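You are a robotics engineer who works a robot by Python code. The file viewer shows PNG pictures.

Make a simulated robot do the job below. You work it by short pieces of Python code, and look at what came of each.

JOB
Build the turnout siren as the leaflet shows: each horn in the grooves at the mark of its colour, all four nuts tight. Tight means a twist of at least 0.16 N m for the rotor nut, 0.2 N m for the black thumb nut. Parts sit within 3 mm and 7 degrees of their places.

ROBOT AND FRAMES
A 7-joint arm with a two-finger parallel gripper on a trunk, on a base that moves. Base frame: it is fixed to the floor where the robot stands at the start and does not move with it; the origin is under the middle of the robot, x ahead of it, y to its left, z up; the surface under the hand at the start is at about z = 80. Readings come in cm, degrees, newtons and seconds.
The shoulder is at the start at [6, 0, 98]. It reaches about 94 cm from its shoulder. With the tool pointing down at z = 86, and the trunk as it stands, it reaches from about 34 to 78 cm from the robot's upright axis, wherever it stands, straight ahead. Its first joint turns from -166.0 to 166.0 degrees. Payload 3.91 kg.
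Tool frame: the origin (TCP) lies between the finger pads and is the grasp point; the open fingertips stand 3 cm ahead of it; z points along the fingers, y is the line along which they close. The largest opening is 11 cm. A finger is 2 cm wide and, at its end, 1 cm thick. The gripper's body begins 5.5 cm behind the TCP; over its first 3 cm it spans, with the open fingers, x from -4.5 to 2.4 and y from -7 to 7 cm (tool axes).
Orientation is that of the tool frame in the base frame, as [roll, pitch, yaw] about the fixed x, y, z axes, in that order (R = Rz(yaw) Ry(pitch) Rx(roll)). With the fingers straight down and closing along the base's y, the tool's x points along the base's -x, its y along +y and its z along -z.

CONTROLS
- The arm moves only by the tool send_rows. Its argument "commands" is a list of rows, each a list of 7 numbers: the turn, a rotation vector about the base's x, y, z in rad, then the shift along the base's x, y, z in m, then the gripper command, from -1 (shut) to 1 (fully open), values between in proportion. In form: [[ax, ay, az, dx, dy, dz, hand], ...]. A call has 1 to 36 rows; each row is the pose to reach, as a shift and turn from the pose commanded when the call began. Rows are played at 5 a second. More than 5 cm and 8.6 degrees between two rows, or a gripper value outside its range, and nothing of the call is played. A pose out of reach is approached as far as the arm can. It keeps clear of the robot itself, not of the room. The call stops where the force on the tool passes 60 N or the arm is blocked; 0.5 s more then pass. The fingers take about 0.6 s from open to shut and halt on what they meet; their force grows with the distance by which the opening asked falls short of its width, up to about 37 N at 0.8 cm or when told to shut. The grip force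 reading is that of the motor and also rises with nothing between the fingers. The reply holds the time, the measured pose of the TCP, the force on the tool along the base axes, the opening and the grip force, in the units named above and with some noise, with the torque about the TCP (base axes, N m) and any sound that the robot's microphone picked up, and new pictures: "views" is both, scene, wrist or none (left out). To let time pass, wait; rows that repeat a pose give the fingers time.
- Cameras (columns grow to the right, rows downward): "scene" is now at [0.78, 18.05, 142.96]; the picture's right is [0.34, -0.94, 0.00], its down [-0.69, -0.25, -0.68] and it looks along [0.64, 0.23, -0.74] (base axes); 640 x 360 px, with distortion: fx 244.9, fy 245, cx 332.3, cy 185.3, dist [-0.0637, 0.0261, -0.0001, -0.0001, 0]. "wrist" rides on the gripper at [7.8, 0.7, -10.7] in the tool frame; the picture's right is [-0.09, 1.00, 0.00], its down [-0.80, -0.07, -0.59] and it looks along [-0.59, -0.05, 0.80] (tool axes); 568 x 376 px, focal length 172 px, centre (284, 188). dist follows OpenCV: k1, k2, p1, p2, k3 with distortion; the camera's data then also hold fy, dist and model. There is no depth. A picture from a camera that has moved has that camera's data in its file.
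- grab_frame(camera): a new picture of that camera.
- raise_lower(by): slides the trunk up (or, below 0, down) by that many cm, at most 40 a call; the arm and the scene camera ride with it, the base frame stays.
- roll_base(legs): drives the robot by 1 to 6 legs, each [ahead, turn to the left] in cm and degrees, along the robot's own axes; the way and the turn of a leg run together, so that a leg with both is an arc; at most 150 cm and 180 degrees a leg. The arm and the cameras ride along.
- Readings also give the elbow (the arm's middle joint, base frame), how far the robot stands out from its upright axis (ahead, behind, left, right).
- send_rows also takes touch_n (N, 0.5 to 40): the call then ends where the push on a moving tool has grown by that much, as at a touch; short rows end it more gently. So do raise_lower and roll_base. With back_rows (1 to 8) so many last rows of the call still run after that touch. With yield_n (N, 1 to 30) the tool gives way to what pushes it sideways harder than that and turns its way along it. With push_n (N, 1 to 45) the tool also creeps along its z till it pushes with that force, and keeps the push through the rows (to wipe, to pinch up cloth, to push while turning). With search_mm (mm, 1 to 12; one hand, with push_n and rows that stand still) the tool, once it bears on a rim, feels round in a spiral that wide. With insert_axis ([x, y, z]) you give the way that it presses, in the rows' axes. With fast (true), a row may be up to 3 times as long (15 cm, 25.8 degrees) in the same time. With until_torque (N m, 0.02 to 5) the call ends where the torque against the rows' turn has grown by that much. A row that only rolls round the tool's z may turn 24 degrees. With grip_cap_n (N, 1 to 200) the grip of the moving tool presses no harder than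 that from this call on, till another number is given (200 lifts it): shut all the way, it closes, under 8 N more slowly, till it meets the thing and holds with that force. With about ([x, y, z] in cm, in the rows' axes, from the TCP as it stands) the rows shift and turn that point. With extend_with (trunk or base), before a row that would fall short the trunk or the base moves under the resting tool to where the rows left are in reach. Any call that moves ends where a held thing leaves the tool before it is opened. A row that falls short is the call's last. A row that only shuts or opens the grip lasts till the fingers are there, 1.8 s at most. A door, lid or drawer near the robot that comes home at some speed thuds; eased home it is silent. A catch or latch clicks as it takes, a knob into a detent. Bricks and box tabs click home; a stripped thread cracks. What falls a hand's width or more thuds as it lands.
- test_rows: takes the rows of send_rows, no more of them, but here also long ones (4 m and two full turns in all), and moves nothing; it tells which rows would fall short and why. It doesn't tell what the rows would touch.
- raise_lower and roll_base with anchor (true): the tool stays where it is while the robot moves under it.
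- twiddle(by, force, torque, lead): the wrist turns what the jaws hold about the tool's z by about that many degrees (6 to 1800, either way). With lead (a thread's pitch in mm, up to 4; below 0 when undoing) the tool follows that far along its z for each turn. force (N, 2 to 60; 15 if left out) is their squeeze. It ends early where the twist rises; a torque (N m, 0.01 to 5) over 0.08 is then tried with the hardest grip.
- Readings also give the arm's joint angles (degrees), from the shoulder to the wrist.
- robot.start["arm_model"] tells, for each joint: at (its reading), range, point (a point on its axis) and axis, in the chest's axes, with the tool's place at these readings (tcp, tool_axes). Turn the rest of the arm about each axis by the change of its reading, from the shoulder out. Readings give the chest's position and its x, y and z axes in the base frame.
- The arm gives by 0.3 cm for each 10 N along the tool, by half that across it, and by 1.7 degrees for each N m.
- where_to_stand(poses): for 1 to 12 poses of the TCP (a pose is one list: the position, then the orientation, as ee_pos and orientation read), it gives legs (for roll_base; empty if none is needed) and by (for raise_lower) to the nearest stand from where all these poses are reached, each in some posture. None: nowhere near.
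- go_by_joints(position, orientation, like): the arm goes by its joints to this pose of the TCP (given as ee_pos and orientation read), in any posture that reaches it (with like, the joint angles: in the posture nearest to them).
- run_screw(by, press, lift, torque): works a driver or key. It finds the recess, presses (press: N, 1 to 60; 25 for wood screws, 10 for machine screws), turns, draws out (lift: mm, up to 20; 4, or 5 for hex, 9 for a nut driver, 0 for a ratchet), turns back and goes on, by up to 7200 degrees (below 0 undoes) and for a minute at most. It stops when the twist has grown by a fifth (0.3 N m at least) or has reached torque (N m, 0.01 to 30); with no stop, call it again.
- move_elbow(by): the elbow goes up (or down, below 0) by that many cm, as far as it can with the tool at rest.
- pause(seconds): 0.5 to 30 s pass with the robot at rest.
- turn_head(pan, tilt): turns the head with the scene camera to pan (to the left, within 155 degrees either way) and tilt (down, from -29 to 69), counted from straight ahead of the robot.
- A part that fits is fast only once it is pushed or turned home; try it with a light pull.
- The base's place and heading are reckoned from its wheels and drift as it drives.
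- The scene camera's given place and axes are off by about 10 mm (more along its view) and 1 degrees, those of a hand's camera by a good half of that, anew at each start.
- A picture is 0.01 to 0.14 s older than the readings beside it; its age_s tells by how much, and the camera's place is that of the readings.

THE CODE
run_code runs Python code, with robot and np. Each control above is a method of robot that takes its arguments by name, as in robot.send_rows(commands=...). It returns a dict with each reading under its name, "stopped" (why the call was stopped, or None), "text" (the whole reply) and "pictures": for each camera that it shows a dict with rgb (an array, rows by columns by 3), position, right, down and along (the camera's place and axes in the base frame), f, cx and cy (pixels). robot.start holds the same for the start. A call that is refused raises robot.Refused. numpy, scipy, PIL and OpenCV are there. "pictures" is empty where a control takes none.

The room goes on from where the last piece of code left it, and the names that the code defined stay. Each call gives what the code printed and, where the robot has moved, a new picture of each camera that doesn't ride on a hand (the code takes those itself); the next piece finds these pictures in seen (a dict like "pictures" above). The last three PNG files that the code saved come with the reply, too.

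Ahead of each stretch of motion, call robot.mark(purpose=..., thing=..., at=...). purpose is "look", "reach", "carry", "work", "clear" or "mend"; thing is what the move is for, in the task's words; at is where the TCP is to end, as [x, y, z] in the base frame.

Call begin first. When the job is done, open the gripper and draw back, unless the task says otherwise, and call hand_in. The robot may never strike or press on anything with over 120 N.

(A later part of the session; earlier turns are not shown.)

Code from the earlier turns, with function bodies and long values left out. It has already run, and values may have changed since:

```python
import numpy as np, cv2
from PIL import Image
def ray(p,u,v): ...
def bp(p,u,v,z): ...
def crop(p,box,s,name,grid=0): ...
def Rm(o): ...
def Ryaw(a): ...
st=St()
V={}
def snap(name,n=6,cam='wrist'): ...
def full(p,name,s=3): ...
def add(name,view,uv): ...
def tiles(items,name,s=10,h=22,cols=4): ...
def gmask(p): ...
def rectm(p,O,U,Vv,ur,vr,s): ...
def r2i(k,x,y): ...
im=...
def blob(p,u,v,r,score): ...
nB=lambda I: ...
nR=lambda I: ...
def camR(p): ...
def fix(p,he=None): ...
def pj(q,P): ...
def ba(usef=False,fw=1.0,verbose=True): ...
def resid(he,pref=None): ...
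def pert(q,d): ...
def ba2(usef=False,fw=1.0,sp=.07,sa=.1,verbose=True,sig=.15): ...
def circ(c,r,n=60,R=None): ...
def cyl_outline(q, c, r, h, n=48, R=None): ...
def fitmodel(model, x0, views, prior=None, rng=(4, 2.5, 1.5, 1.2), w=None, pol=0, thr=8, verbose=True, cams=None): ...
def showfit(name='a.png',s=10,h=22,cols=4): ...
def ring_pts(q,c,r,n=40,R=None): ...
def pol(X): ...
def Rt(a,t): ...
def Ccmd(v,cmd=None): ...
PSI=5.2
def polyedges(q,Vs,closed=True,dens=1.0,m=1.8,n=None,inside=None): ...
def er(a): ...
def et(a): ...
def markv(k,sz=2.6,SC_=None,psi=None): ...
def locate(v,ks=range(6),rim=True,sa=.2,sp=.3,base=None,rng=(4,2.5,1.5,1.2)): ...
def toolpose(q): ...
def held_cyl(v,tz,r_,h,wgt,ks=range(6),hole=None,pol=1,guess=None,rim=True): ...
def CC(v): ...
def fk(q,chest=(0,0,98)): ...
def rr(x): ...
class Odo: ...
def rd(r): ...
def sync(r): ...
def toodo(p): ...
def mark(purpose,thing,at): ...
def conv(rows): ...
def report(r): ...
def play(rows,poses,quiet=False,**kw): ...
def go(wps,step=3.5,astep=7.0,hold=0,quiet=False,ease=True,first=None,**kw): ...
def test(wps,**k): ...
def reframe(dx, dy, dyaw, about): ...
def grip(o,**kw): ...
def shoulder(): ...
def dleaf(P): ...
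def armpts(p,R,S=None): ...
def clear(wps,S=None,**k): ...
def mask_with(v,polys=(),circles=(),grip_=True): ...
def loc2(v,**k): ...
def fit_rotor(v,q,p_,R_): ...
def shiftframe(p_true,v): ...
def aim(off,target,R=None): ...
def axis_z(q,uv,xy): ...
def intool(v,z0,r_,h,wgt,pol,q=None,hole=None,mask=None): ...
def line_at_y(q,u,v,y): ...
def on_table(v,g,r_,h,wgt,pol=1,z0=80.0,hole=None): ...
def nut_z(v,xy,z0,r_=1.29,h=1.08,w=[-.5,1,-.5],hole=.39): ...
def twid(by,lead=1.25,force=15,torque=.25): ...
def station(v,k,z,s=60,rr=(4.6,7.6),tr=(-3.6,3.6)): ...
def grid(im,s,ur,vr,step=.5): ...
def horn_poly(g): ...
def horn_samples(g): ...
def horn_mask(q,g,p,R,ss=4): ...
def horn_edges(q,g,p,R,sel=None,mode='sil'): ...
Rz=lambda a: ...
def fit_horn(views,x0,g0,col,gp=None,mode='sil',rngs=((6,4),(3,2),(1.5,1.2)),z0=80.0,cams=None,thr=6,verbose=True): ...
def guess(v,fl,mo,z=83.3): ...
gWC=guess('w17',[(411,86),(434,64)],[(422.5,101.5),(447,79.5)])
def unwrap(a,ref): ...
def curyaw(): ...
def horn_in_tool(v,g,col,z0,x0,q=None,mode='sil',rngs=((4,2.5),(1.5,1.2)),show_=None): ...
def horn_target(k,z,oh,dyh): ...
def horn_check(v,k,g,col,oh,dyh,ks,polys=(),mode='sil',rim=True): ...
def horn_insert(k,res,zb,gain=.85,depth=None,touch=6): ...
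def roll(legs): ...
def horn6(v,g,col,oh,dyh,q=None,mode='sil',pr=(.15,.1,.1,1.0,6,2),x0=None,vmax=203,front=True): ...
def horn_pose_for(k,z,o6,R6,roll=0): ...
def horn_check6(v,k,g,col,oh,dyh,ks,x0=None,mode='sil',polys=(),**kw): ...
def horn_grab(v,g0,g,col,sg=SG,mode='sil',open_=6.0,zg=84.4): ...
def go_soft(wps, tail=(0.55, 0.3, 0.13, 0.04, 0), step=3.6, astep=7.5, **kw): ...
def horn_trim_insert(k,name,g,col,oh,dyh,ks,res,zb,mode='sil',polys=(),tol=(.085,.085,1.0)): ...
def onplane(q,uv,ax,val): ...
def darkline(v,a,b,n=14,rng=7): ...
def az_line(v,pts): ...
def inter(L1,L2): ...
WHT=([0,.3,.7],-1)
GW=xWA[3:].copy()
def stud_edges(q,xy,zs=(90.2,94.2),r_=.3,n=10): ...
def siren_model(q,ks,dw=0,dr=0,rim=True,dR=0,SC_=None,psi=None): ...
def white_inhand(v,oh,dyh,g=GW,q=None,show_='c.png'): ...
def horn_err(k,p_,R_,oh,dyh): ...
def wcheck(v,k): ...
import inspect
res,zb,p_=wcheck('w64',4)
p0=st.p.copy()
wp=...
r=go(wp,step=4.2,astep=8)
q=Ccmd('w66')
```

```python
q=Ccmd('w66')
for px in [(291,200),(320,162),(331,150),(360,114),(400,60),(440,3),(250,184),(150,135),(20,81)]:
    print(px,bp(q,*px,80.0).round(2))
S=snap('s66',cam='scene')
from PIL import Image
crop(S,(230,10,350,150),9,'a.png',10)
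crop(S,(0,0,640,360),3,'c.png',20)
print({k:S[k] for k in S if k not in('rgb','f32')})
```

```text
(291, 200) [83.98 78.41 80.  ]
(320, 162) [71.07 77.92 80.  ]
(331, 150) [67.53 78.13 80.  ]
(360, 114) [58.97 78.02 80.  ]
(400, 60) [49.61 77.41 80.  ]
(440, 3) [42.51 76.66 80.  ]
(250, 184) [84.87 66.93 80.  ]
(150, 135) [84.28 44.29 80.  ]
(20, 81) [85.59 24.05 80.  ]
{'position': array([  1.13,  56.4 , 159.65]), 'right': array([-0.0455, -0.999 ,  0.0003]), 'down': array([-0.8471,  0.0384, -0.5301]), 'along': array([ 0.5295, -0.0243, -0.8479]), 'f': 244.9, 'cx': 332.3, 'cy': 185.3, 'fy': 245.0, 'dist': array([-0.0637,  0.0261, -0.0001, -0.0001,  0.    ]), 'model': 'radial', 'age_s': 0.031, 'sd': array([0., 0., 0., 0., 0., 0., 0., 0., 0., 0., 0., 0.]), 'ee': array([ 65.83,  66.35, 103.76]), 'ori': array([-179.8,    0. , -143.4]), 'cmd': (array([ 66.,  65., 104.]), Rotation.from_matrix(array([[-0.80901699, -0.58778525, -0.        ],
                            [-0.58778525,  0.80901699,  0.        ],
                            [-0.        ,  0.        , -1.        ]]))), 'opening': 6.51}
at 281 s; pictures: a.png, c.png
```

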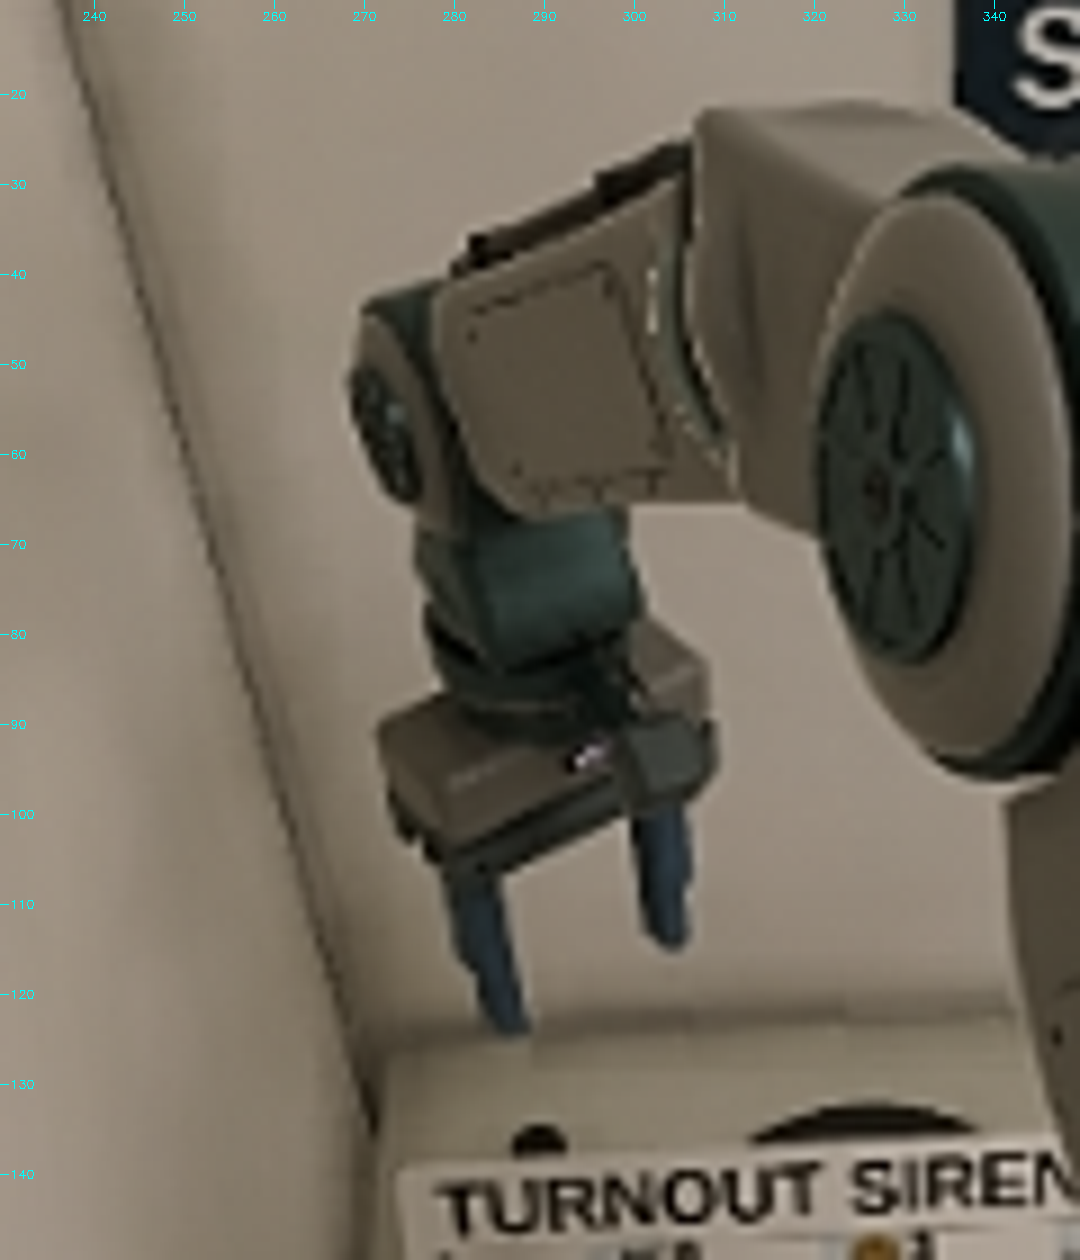

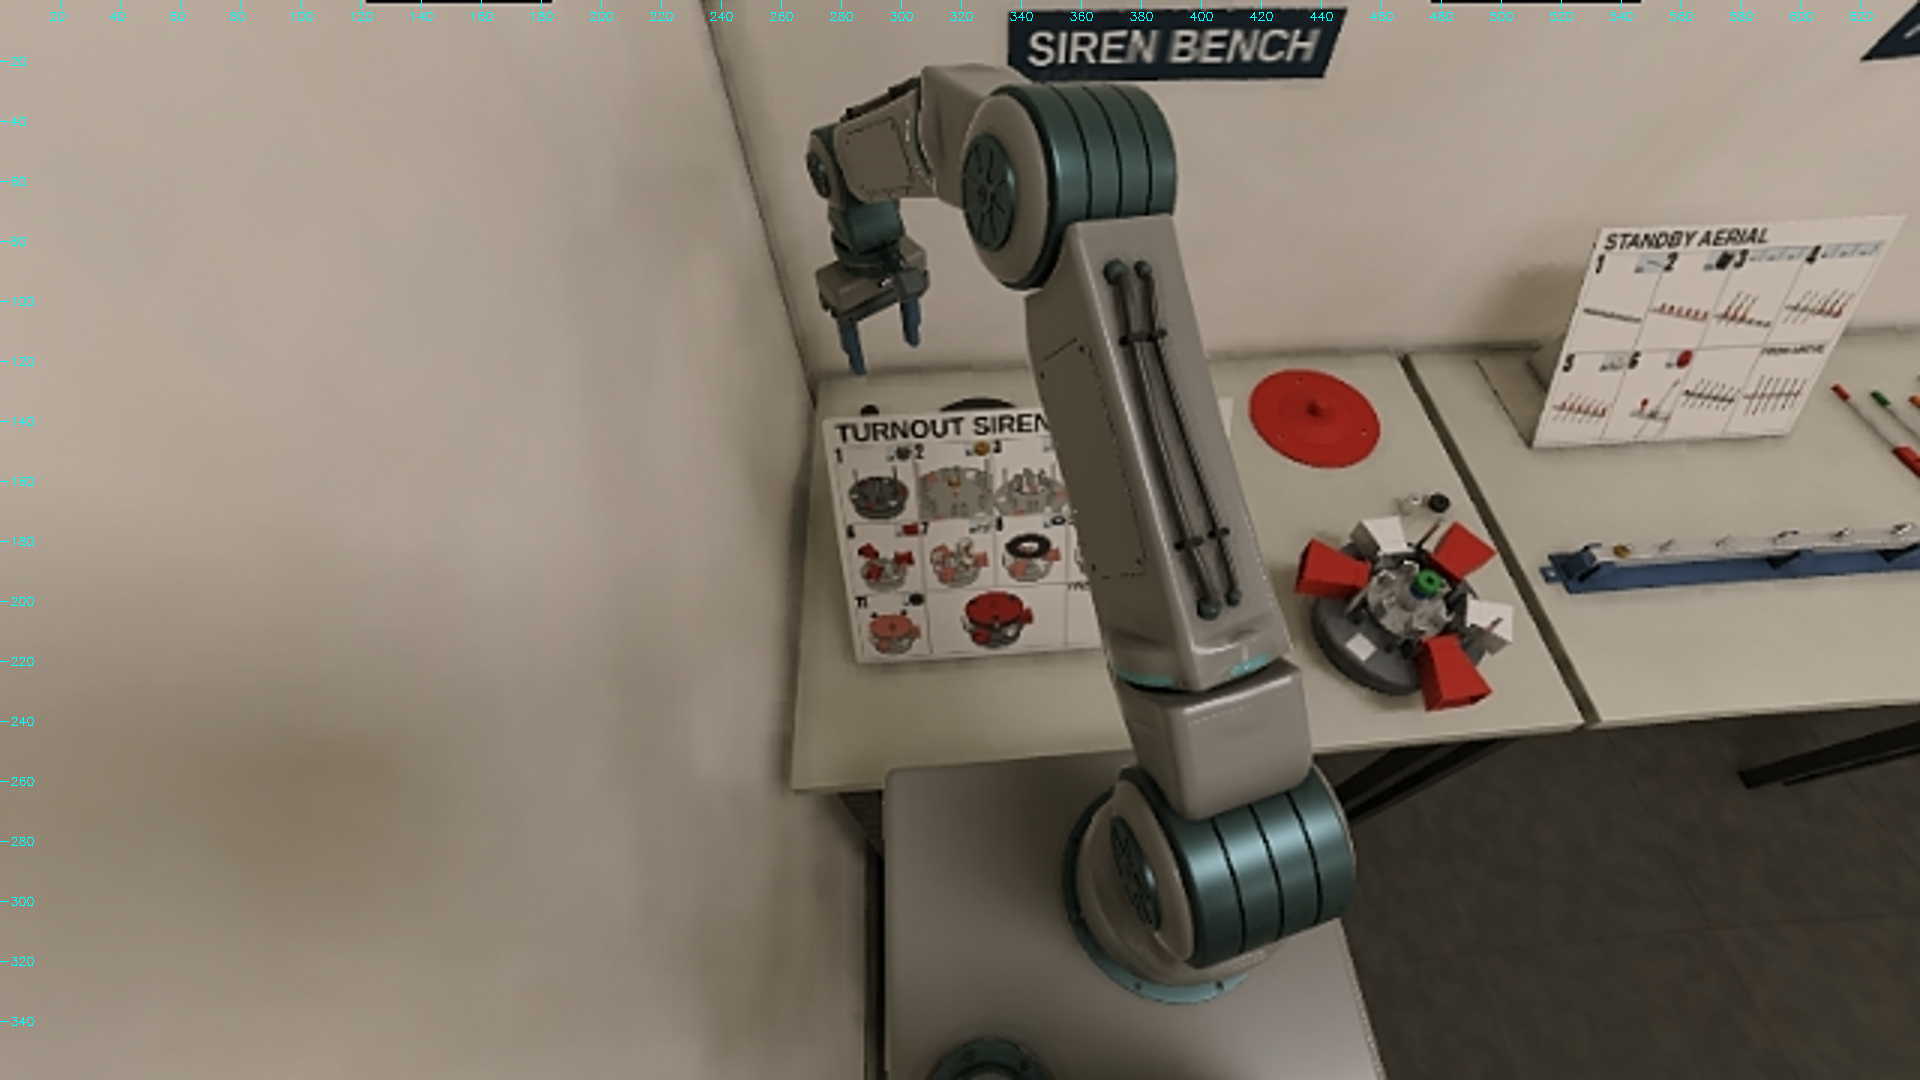

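```python
def pjs(S,P):
    P=np.atleast_2d(P)-S['position']; x=P@S['right']/(P@S['along']); y=P@S['down']/(P@S['along']); r2=x*x+y*y; k=1+S['dist'][0]*r2+S['dist'][1]*r2*r2
    return np.c_[S['cx']+S['f']*x*k,S['cy']+S['fy']*y*k]
pe=np.array(st.last['ee_pos']); Re=Rm(st.last['orientation'])
def box(x0,x1,y,z0,z1):
    c=[];t=np.linspace(0,1,14)[:,None]
    K=[np.array([a,b,cc]) for a in(x0,x1) for b in(-y,y) for cc in(z0,z1)]
    for i in range(8):
        for j in range(i):
            if (K[i]!=K[j]).sum()==1: c.append(K[i]+(K[j]-K[i])*t)
    return np.vstack(c)
tips=pjs(S,pe+Re.apply([[0,3.75,3],[0,-3.75,3]])); print(tips)
d=np.array([286.2,123.6])-tips[0]; print(d, np.array([304,114.3])-tips[1])
P=pjs(S,pe+Re.apply(box(-4.5,2.4,5.8,-5.5,-10.5)))+d
tiles([(S,(292,98),np.vstack([P,tips+d]))],'a.png',18,30)
# room corner: vertical line seen in the scene picture and in w66, w17
def rays(S,u,v):
    x=(u-S['cx'])/S['f']; y=(v-S['cy'])/S['fy']; x0,y0=x,y
    for _ in range(20):
        r2=x*x+y*y; k=1+S['dist'][0]*r2+S['dist'][1]*r2*r2; x,y=x0/k,y0/k
    return S['along']+x*S['right']+y*S['down']
for px in[(237,11.5),(250,60),(262,103),(270.5,133)]:
    r_=rays(S,*(np.array(px)-d)); print([ (S['position']+r_*(X-S['position'][0])/r_[0]).round(1).tolist() for X in(86,)])
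print(toodo([84,78.4,80]),toodo([69,78,80]))
for px in[(273,126),(264,262)]:
    r_=rays(S,*(np.array(px)-d)); print('table',(S['position']+r_*(80-S['position'][2])/r_[2]).round(1))
q=Ccmd('w17')
for px in[(436,141.5),(480,167),(520,187),(560,207)]:
    r_=ray(q,*px); o=np.array(q['position']); print([(o+r_*(X-o[0])/r_[0]).round(1).tolist() for X in(85,86)])
print(bp(q,434,141,80))
```

```text
[[285.80939312 122.90121361]
 [303.7688823  113.19795677]]
[0.39060688 0.69878639] [0.2311177  1.10204323]
[[86.0, 81.8, 126.5]]
[[86.0, 82.1, 110.8]]
[[86.0, 82.3, 91.8]]
[[86.0, 82.5, 74.0]]
[83.75282122 79.57649134 80.        ] [68.75597926 79.07178218 80.        ]
table [84.4 79.9 80. ]
table [22.9 77.7 80. ]
[[85.0, 80.3, 79.0], [86.0, 81.6, 77.3]]
[[85.0, 79.7, 92.7], [86.0, 81.0, 91.5]]
[[85.0, 80.0, 99.8], [86.0, 81.4, 98.9]]
[[85.0, 80.3, 105.0], [86.0, 81.7, 104.3]]
[84.13944527 78.86986999 80.        ]
at 281 s; pictures: a.png
```

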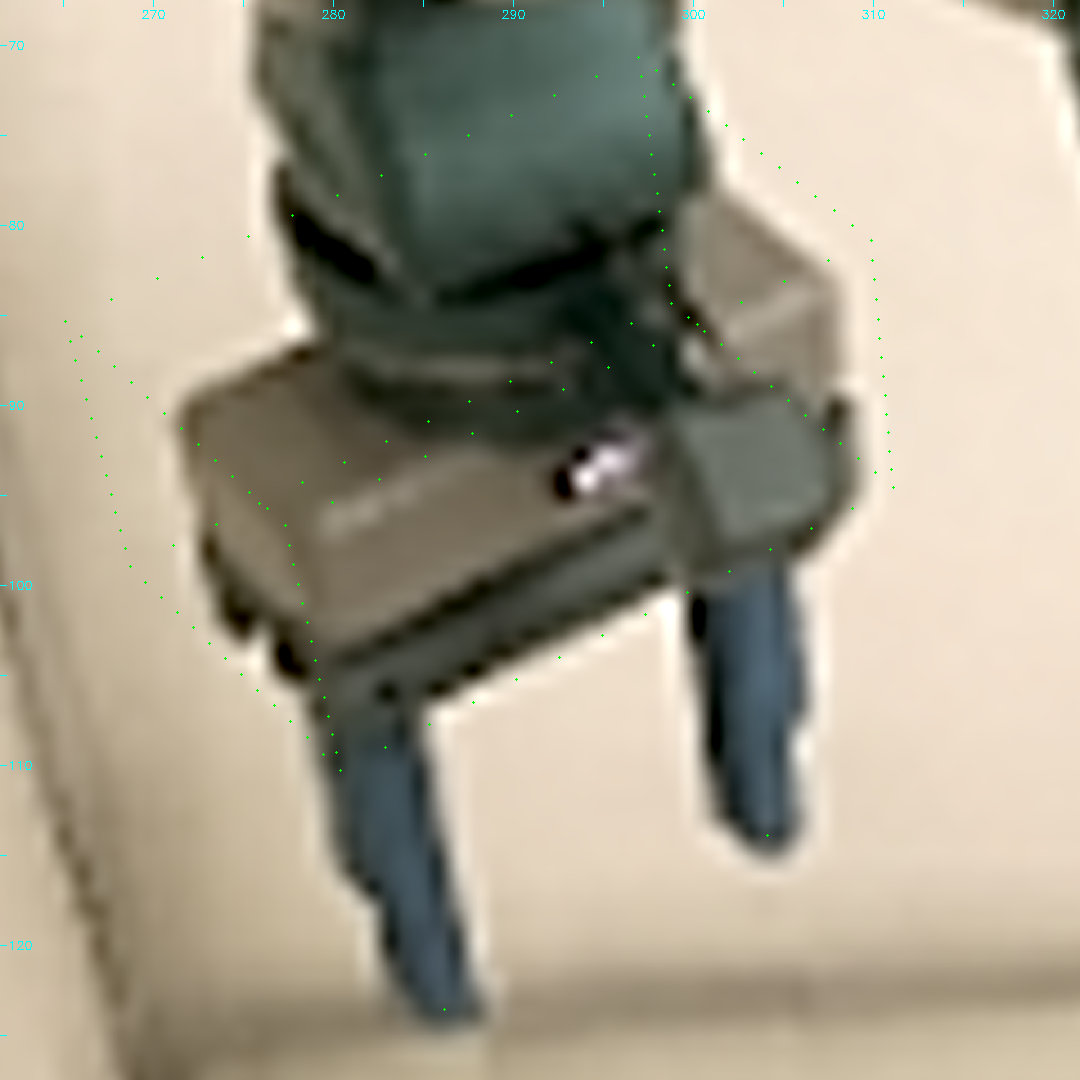

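```python
x=fit_horn(['w66'],gWC,GW,WHT,mode='top',cams={'w66':Ccmd('w66')}); showfit('c.png',12,30); print(x[:3])
gWC2=x[:3]; G=np.r_[x[:2],0]+2.8*er(x[2])+[0,0,84.4]; print(G)
wp=[(np.r_[(G-2.4*er(x[2]))[:2]-[0,0.8],95],Ryaw(x[2]),6.0),(np.r_[(G-1.0*er(x[2]))[:2],88.6],)]
clear(wp)
r=go(wp,step=3.0); print(r['elbow'])
snap('w67'); full(V['w67'],'b.png')
x=fit_horn(['w67'],gWC2,GW,WHT,mode='top',cams={'w67':Ccmd('w67')}); showfit('a.png',9,48); print(x[:3])
```

```text
fit [66.264 69.473 41.397  2.326  0.476  1.749  1.431  5.113  2.531  3.33 ] 
  sd [0.022 0.021 0.44  0.001 0.001 0.001 0.001 0.001 0.001 0.001] n 50 med 0.2
[66.26385003 69.47268334 41.3974064 ]
[68.36424485 71.32426148 84.4       ]
6 rows; reach 63.6 67.0 {'leaflet': (4.6, 'hand', [66.0, 68.0, 96.0]), 'leftwall': (-0.5, 'hand', [68.0, 71.0, 89.0]), 'backwall': (10.7, 'hand', [68.0, 71.0, 89.0])}
t 283.5 stop: None | pos [67.26, 71.78, 88.65] ori [-179.8, 0.3, -138.0] F [0.4, 0.7, 1.0] T [-0.01, 0.03, 0.02] open 6.01 ff 0.0 q [-17.7, 67.3, 12.7, 61.3, -14.9, 52.4, -7.8]
    ["joints allow a turn about the tool's z of: [210.0, -180.0]"]
    cmd [67.61 70.66 88.6 ] err [-0.16  0.06  0.05] [ 0.05 -0.36  0.2 ] chest [1.62, 42.05, 116.23]
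[41.84, 55.66, 127.5]
fit [66.346 69.61  42.191  2.326  0.476  1.748  1.431  5.112  2.531  3.33 ] 
  sd [0.012 0.014 0.249 0.001 0.001 0.001 0.001 0.001 0.001 0.001] n 60 med 0.21
[66.34632978 69.60976849 42.19127066]
at 284 s; pictures: scene, c.png, b.png, a.png
```

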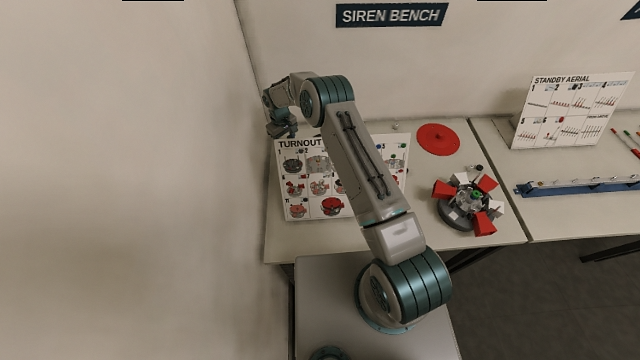

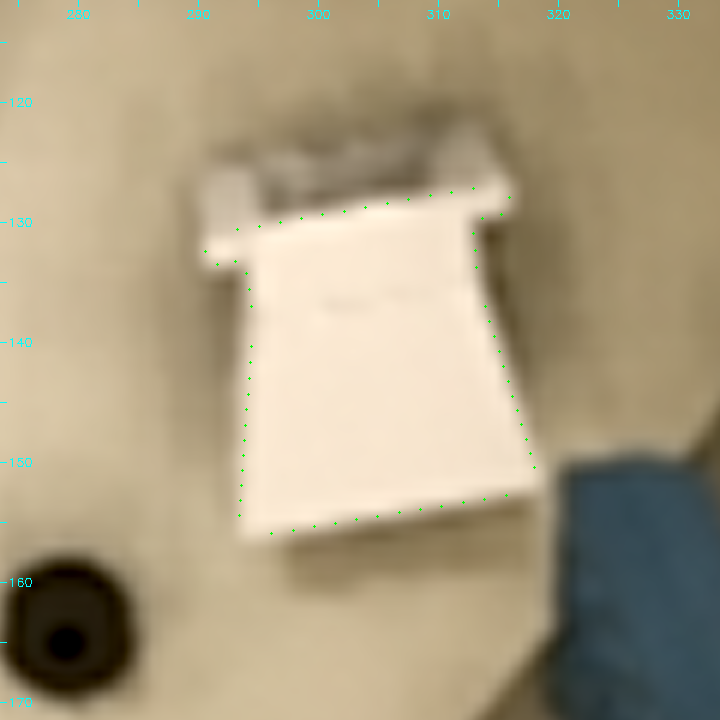

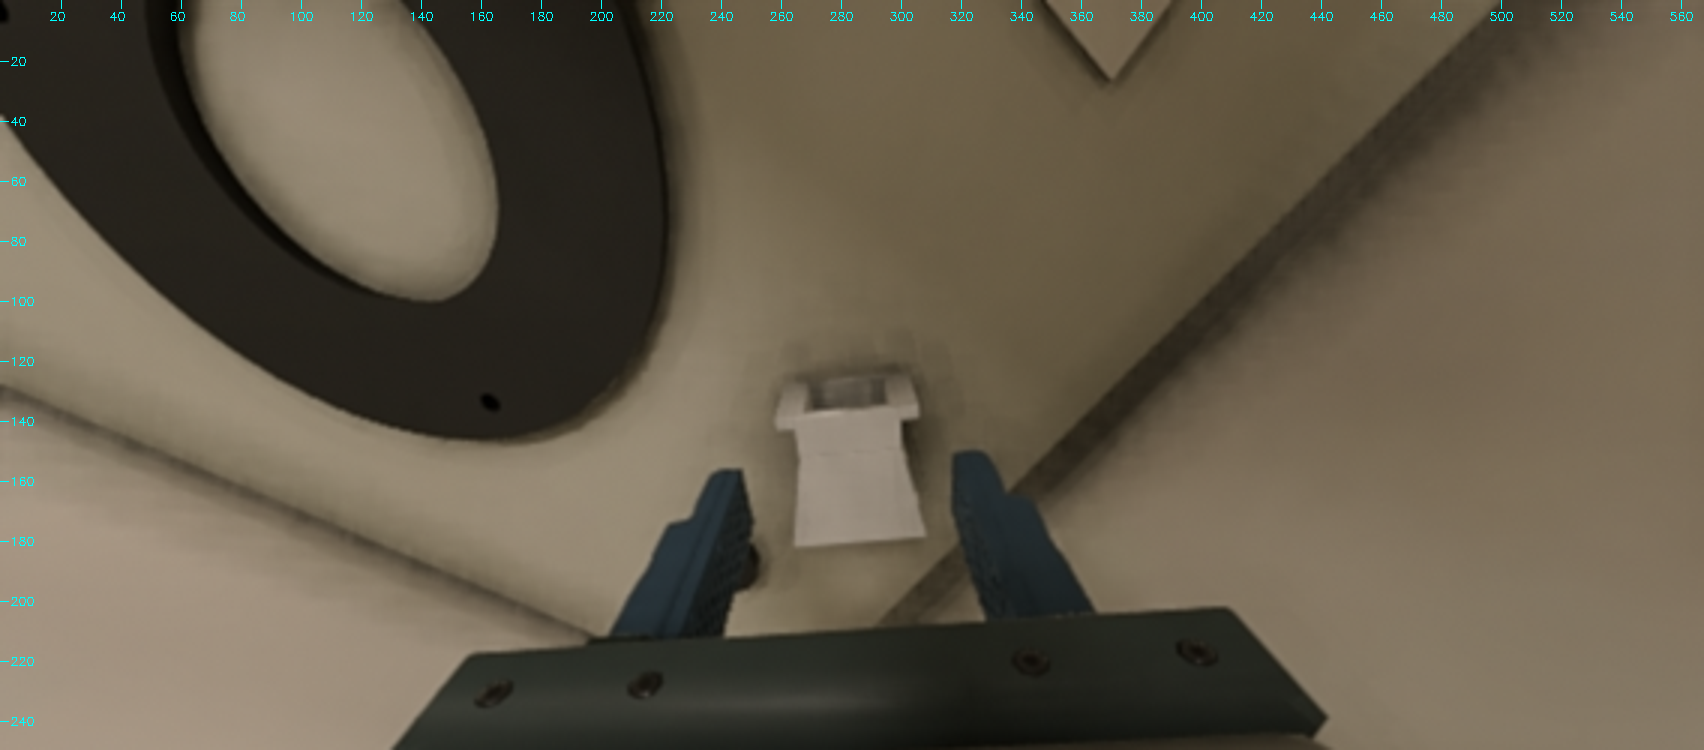

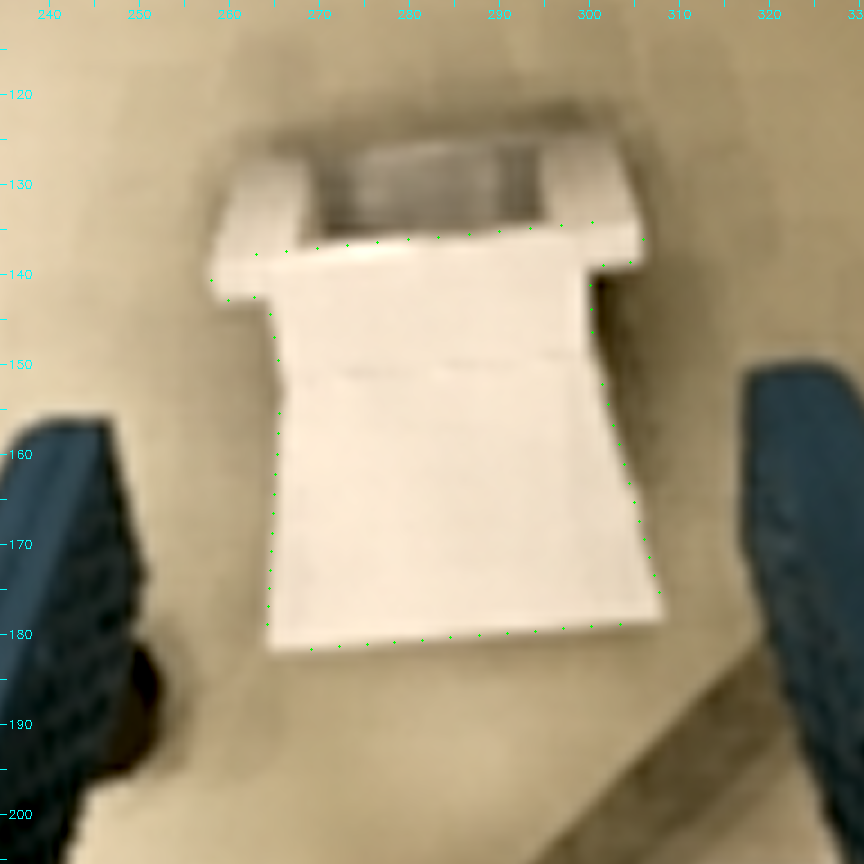

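```python
xC=horn_grab('w67',x[:3],GW,WHT,sg=2.8,mode='top')
snap('w68'); full(V['w68'],'b.png')
oh=np.array([2.8,0,4.35]); o2,dy2=white_inhand('w68',oh,0.0)
```

```text
fit [66.346 69.61  42.191  2.326  0.476  1.748  1.431  5.112  2.531  3.33 ] 
  sd [0.012 0.014 0.249 0.001 0.001 0.001 0.001 0.001 0.001 0.001] n 60 med 0.21
t 285.7 stop: None | pos [68.08, 72.66, 84.44] ori [-179.8, 0.2, -137.4] F [0.5, 0.9, 0.9] T [0.01, 0.0, -0.01] open 6.01 ff 0.1 q [-18.8, 74.1, 12.4, 54.2, -15.1, 52.8, -8.6]
    ["joints allow a turn about the tool's z of: [210.0, -180.0]"]
    cmd [68.42 71.49 84.4 ] err [-0.14  0.1   0.04] [-0.01 -0.28  0.01] chest [1.62, 42.04, 116.23]
t 286.4 stop: None | pos [68.22, 72.54, 84.34] ori [-179.8, 0.2, -137.4] F [-0.5, 0.1, 0.4] T [0.02, -0.01, 0.02] open 4.39 ff 30.8 q [-18.7, 74.1, 12.4, 54.2, -15.1, 52.8, -8.7]
    ['mean force: [-0.26, 0.33, -0.13]', "joints allow a turn about the tool's z of: [210.0, -180.0]"]
    cmd [68.42 71.49 84.4 ] err [-0.   -0.02 -0.06] [-0.01 -0.28  0.01] chest [1.61, 42.04, 116.24]
fit [66.283 69.546 42.4  ] 
  sd [0.008 0.008 0.245] n 36 med 0.16
in tool [ 2.89  -0.005  4.35 ] yaw 0.21
at 286 s; pictures: scene, a.png, b.png, c.png
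```

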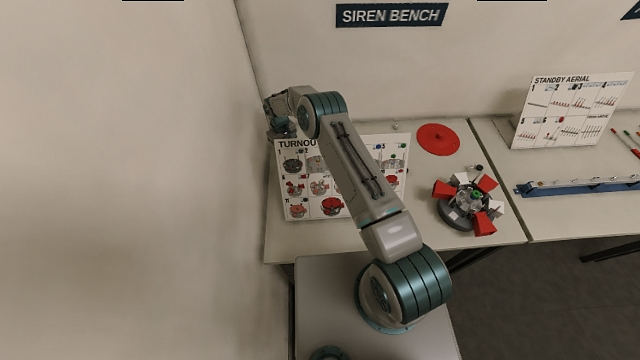

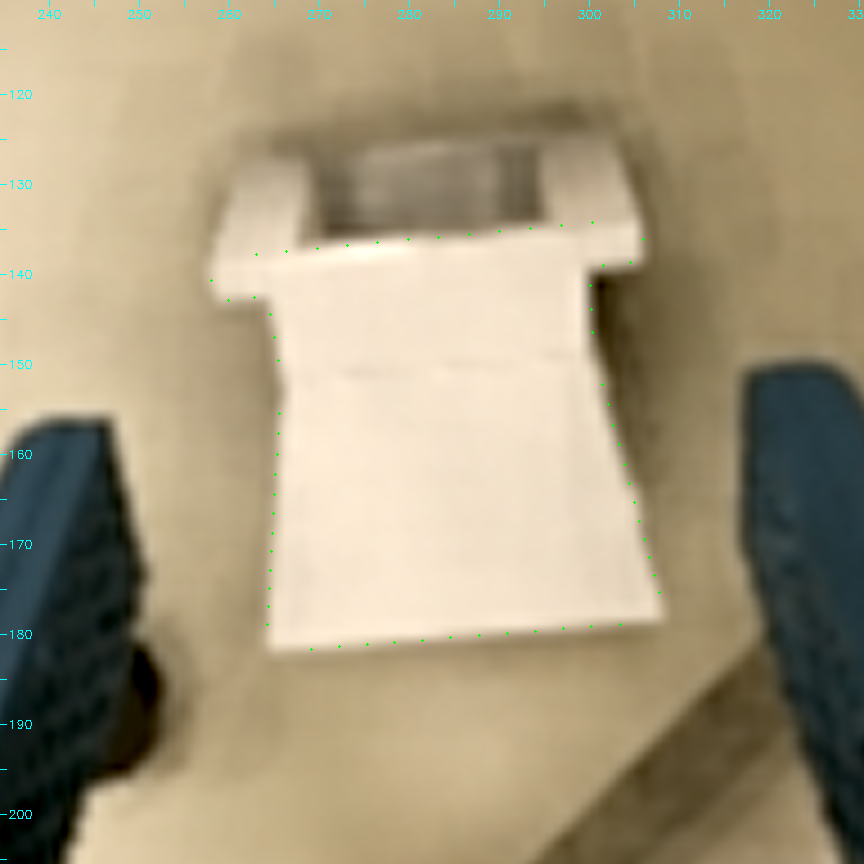

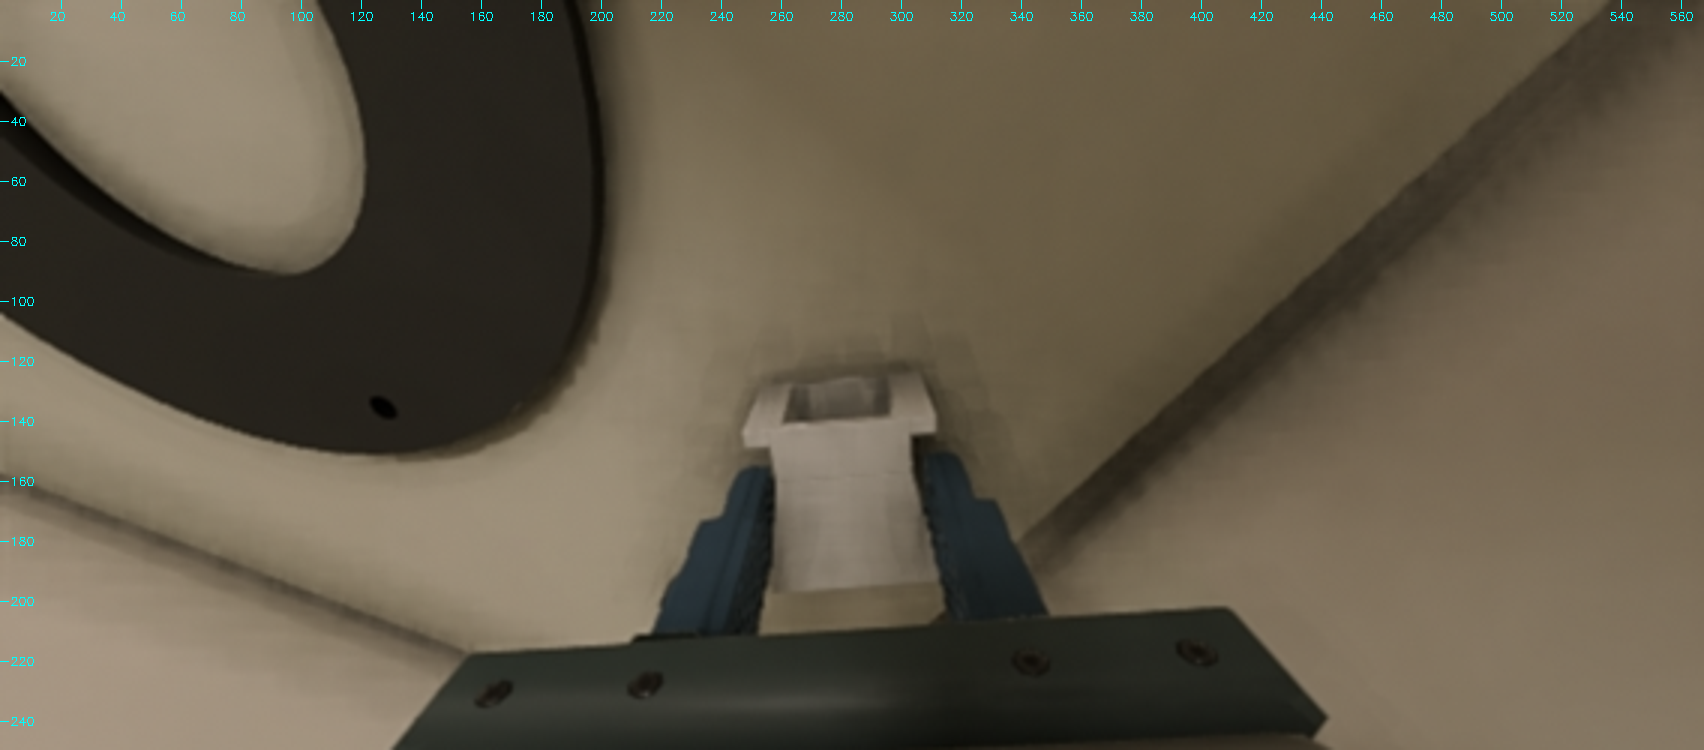

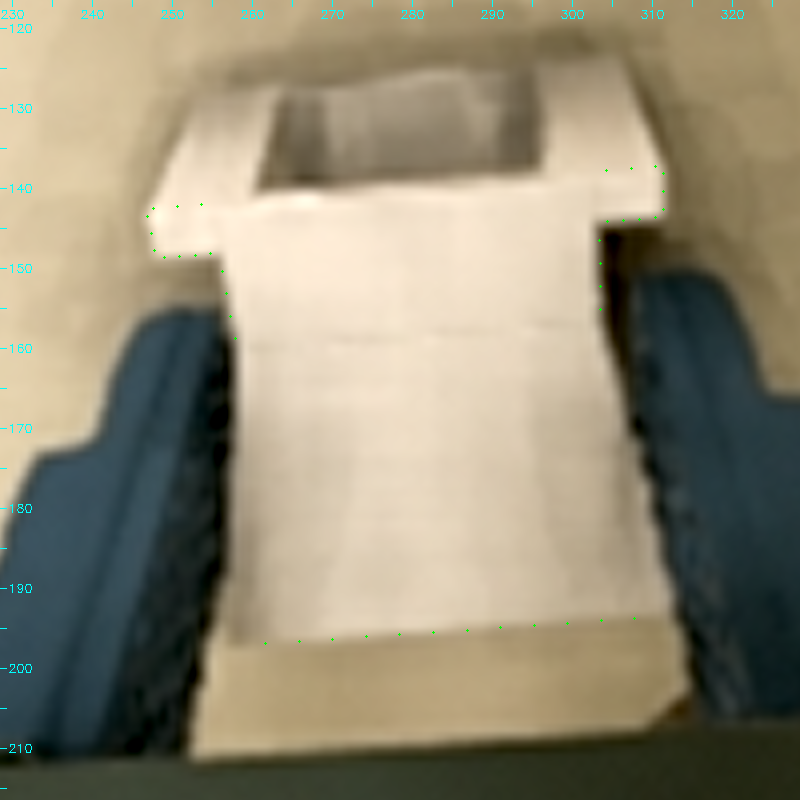

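```python
oh,dyh=o2,dy2
T,R=horn_target(2,89.55,oh,dyh); print(T)
p0=st.p.copy()
mark('carry','white horn',np.r_[T[:2],90.5])
wp=[(p0+[-0.3,-0.5,3],),([66.5,67,97],Ryaw(44)),([64,60,109.5],Ryaw(52)),([58,47,114.5],Ryaw(68)),([45,26,112.5],Ryaw(100)),([35,15,104],Ryaw(120)),(np.r_[T[:2],99.3],R)]
clear(wp,step=4.2,astep=7); test(wp+[(T,)],step=4.2,astep=7)
r=go(wp,step=4.2,astep=7); print(r['elbow'])
snap('w69'); full(V['w69'],'a.png')
EXTRA={'horns':[1,3],'studs':[95.2]}
res,zb,p_=wcheck('w69',2)
```

```text
[32.89774321 12.32442639 93.9       ]
23 rows; reach 38.9 68.0 {'leaflet': (3.9, 'hand', [49.0, 33.0, 113.0]), 'leftwall': (-1.0, 'hand', [68.0, 71.0, 87.0]), 'backwall': (10.1, 'hand', [68.0, 71.0, 87.0])}
24 every row is in reach
t 291.5 stop: None | pos [32.96, 13.31, 99.4] ori [-179.8, 0.0, -54.6] F [0.5, -0.2, 0.1] T [-0.01, 0.0, 0.01] open 4.39 ff 30.3 q [68.8, 25.6, 19.9, 128.4, -17.7, 28.4, -157.9]
    ["joints allow a turn about the tool's z of: [360.0, -60.0]"]
    cmd [32.9  12.32 99.3 ] err [-0.15  0.17  0.1 ] [ 0.11 -0.16  0.01] chest [1.63, 42.04, 116.22]
[16.97, 24.49, 148.93]
fit [-0.008  0.029 -0.08   0.044  0.052  0.084  0.05  -0.05  -0.022] 
  sd [0.137 0.109 0.045 0.047 0.056 0.03  0.05  0.05  0.015] n 80 med 0.11
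w69 tool - cmd [0.05 0.06 0.09] [-0.01  0.03 -0.08]
err [ 0.019 -0.065 -0.08 ] z 95.03
at 291 s; pictures: scene, a.png, b.png
```

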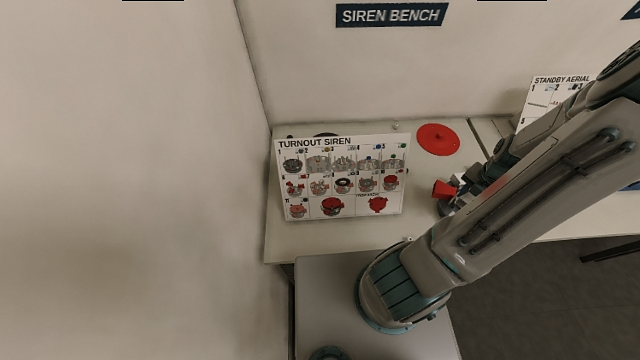

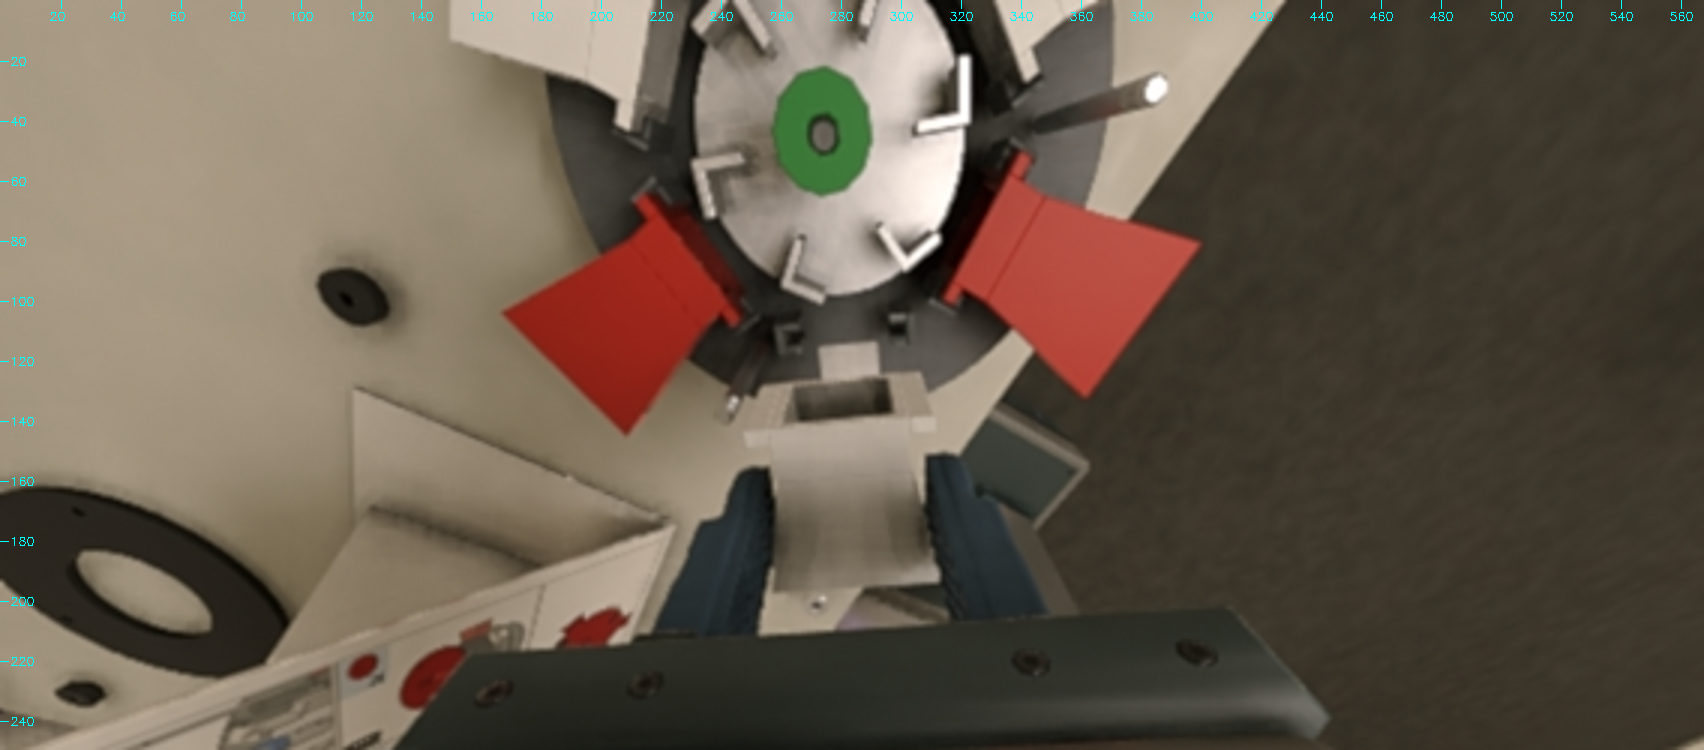

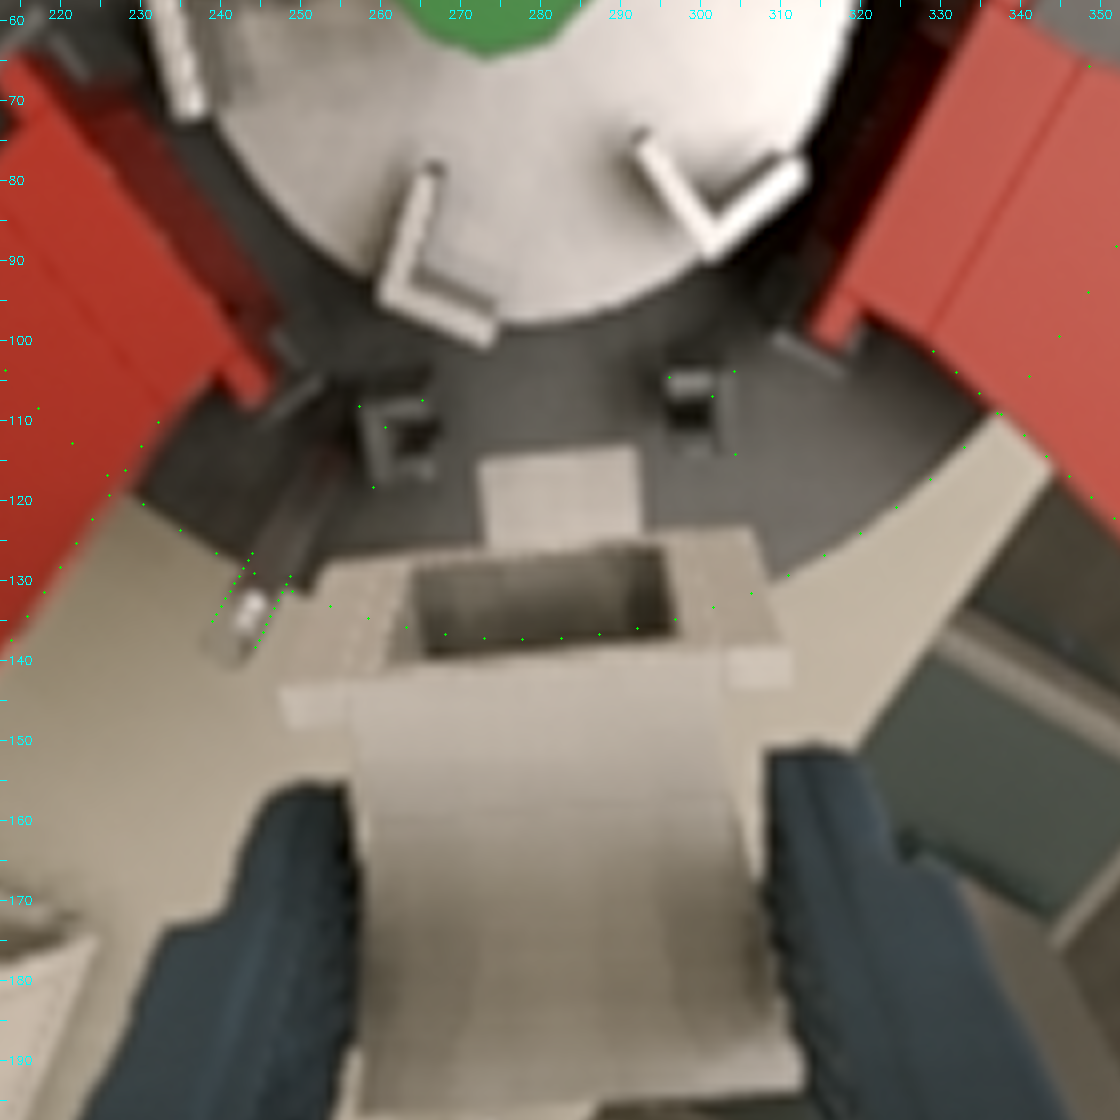

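```python
a=PSI+120
p1=st.p-0.5*(res[0]*er(a)+res[1]*et(a)); p1[2]=93.7
r=go_soft([(p1,)],step=2.0)
snap('w70'); res,zb,p_=wcheck('w70',2)
o3,dy3=white_inhand('w70',oh,dyh)
```

```text
t 293.5 stop: None | pos [32.83, 13.05, 93.83] ori [-179.9, 0.0, -54.7] F [-0.3, 0.7, -0.1] T [-0.03, 0.0, -0.02] open 4.39 ff 30.8 q [64.2, 33.4, 14.5, 128.6, -23.0, 20.4, -153.2]
    ["joints allow a turn about the tool's z of: [360.0, -60.0]"]
    cmd [32.88 12.3  93.7 ] err [-0.26 -0.07  0.13] [ 0.06 -0.08 -0.09] chest [1.61, 42.01, 116.22]
fit [ 0.728 -0.164 -0.163 -0.036 -0.183 -0.067  0.05  -0.05  -0.035] 
  sd [0.2   0.096 0.045 0.027 0.059 0.022 0.05  0.05  0.018] n 90 med 0.17
w70 tool - cmd [ 0.01 -0.03  0.01] [ 0.73 -0.16 -0.16]
err [-0.007  0.007 -0.161] z 89.33
fit [ 34.539   9.955 125.494] 
  sd [0.011 0.01  0.253] n 36 med 0.22
in tool [ 2.873 -0.018  4.35 ] yaw 0.5
at 294 s; pictures: scene, b.png, c.png
```

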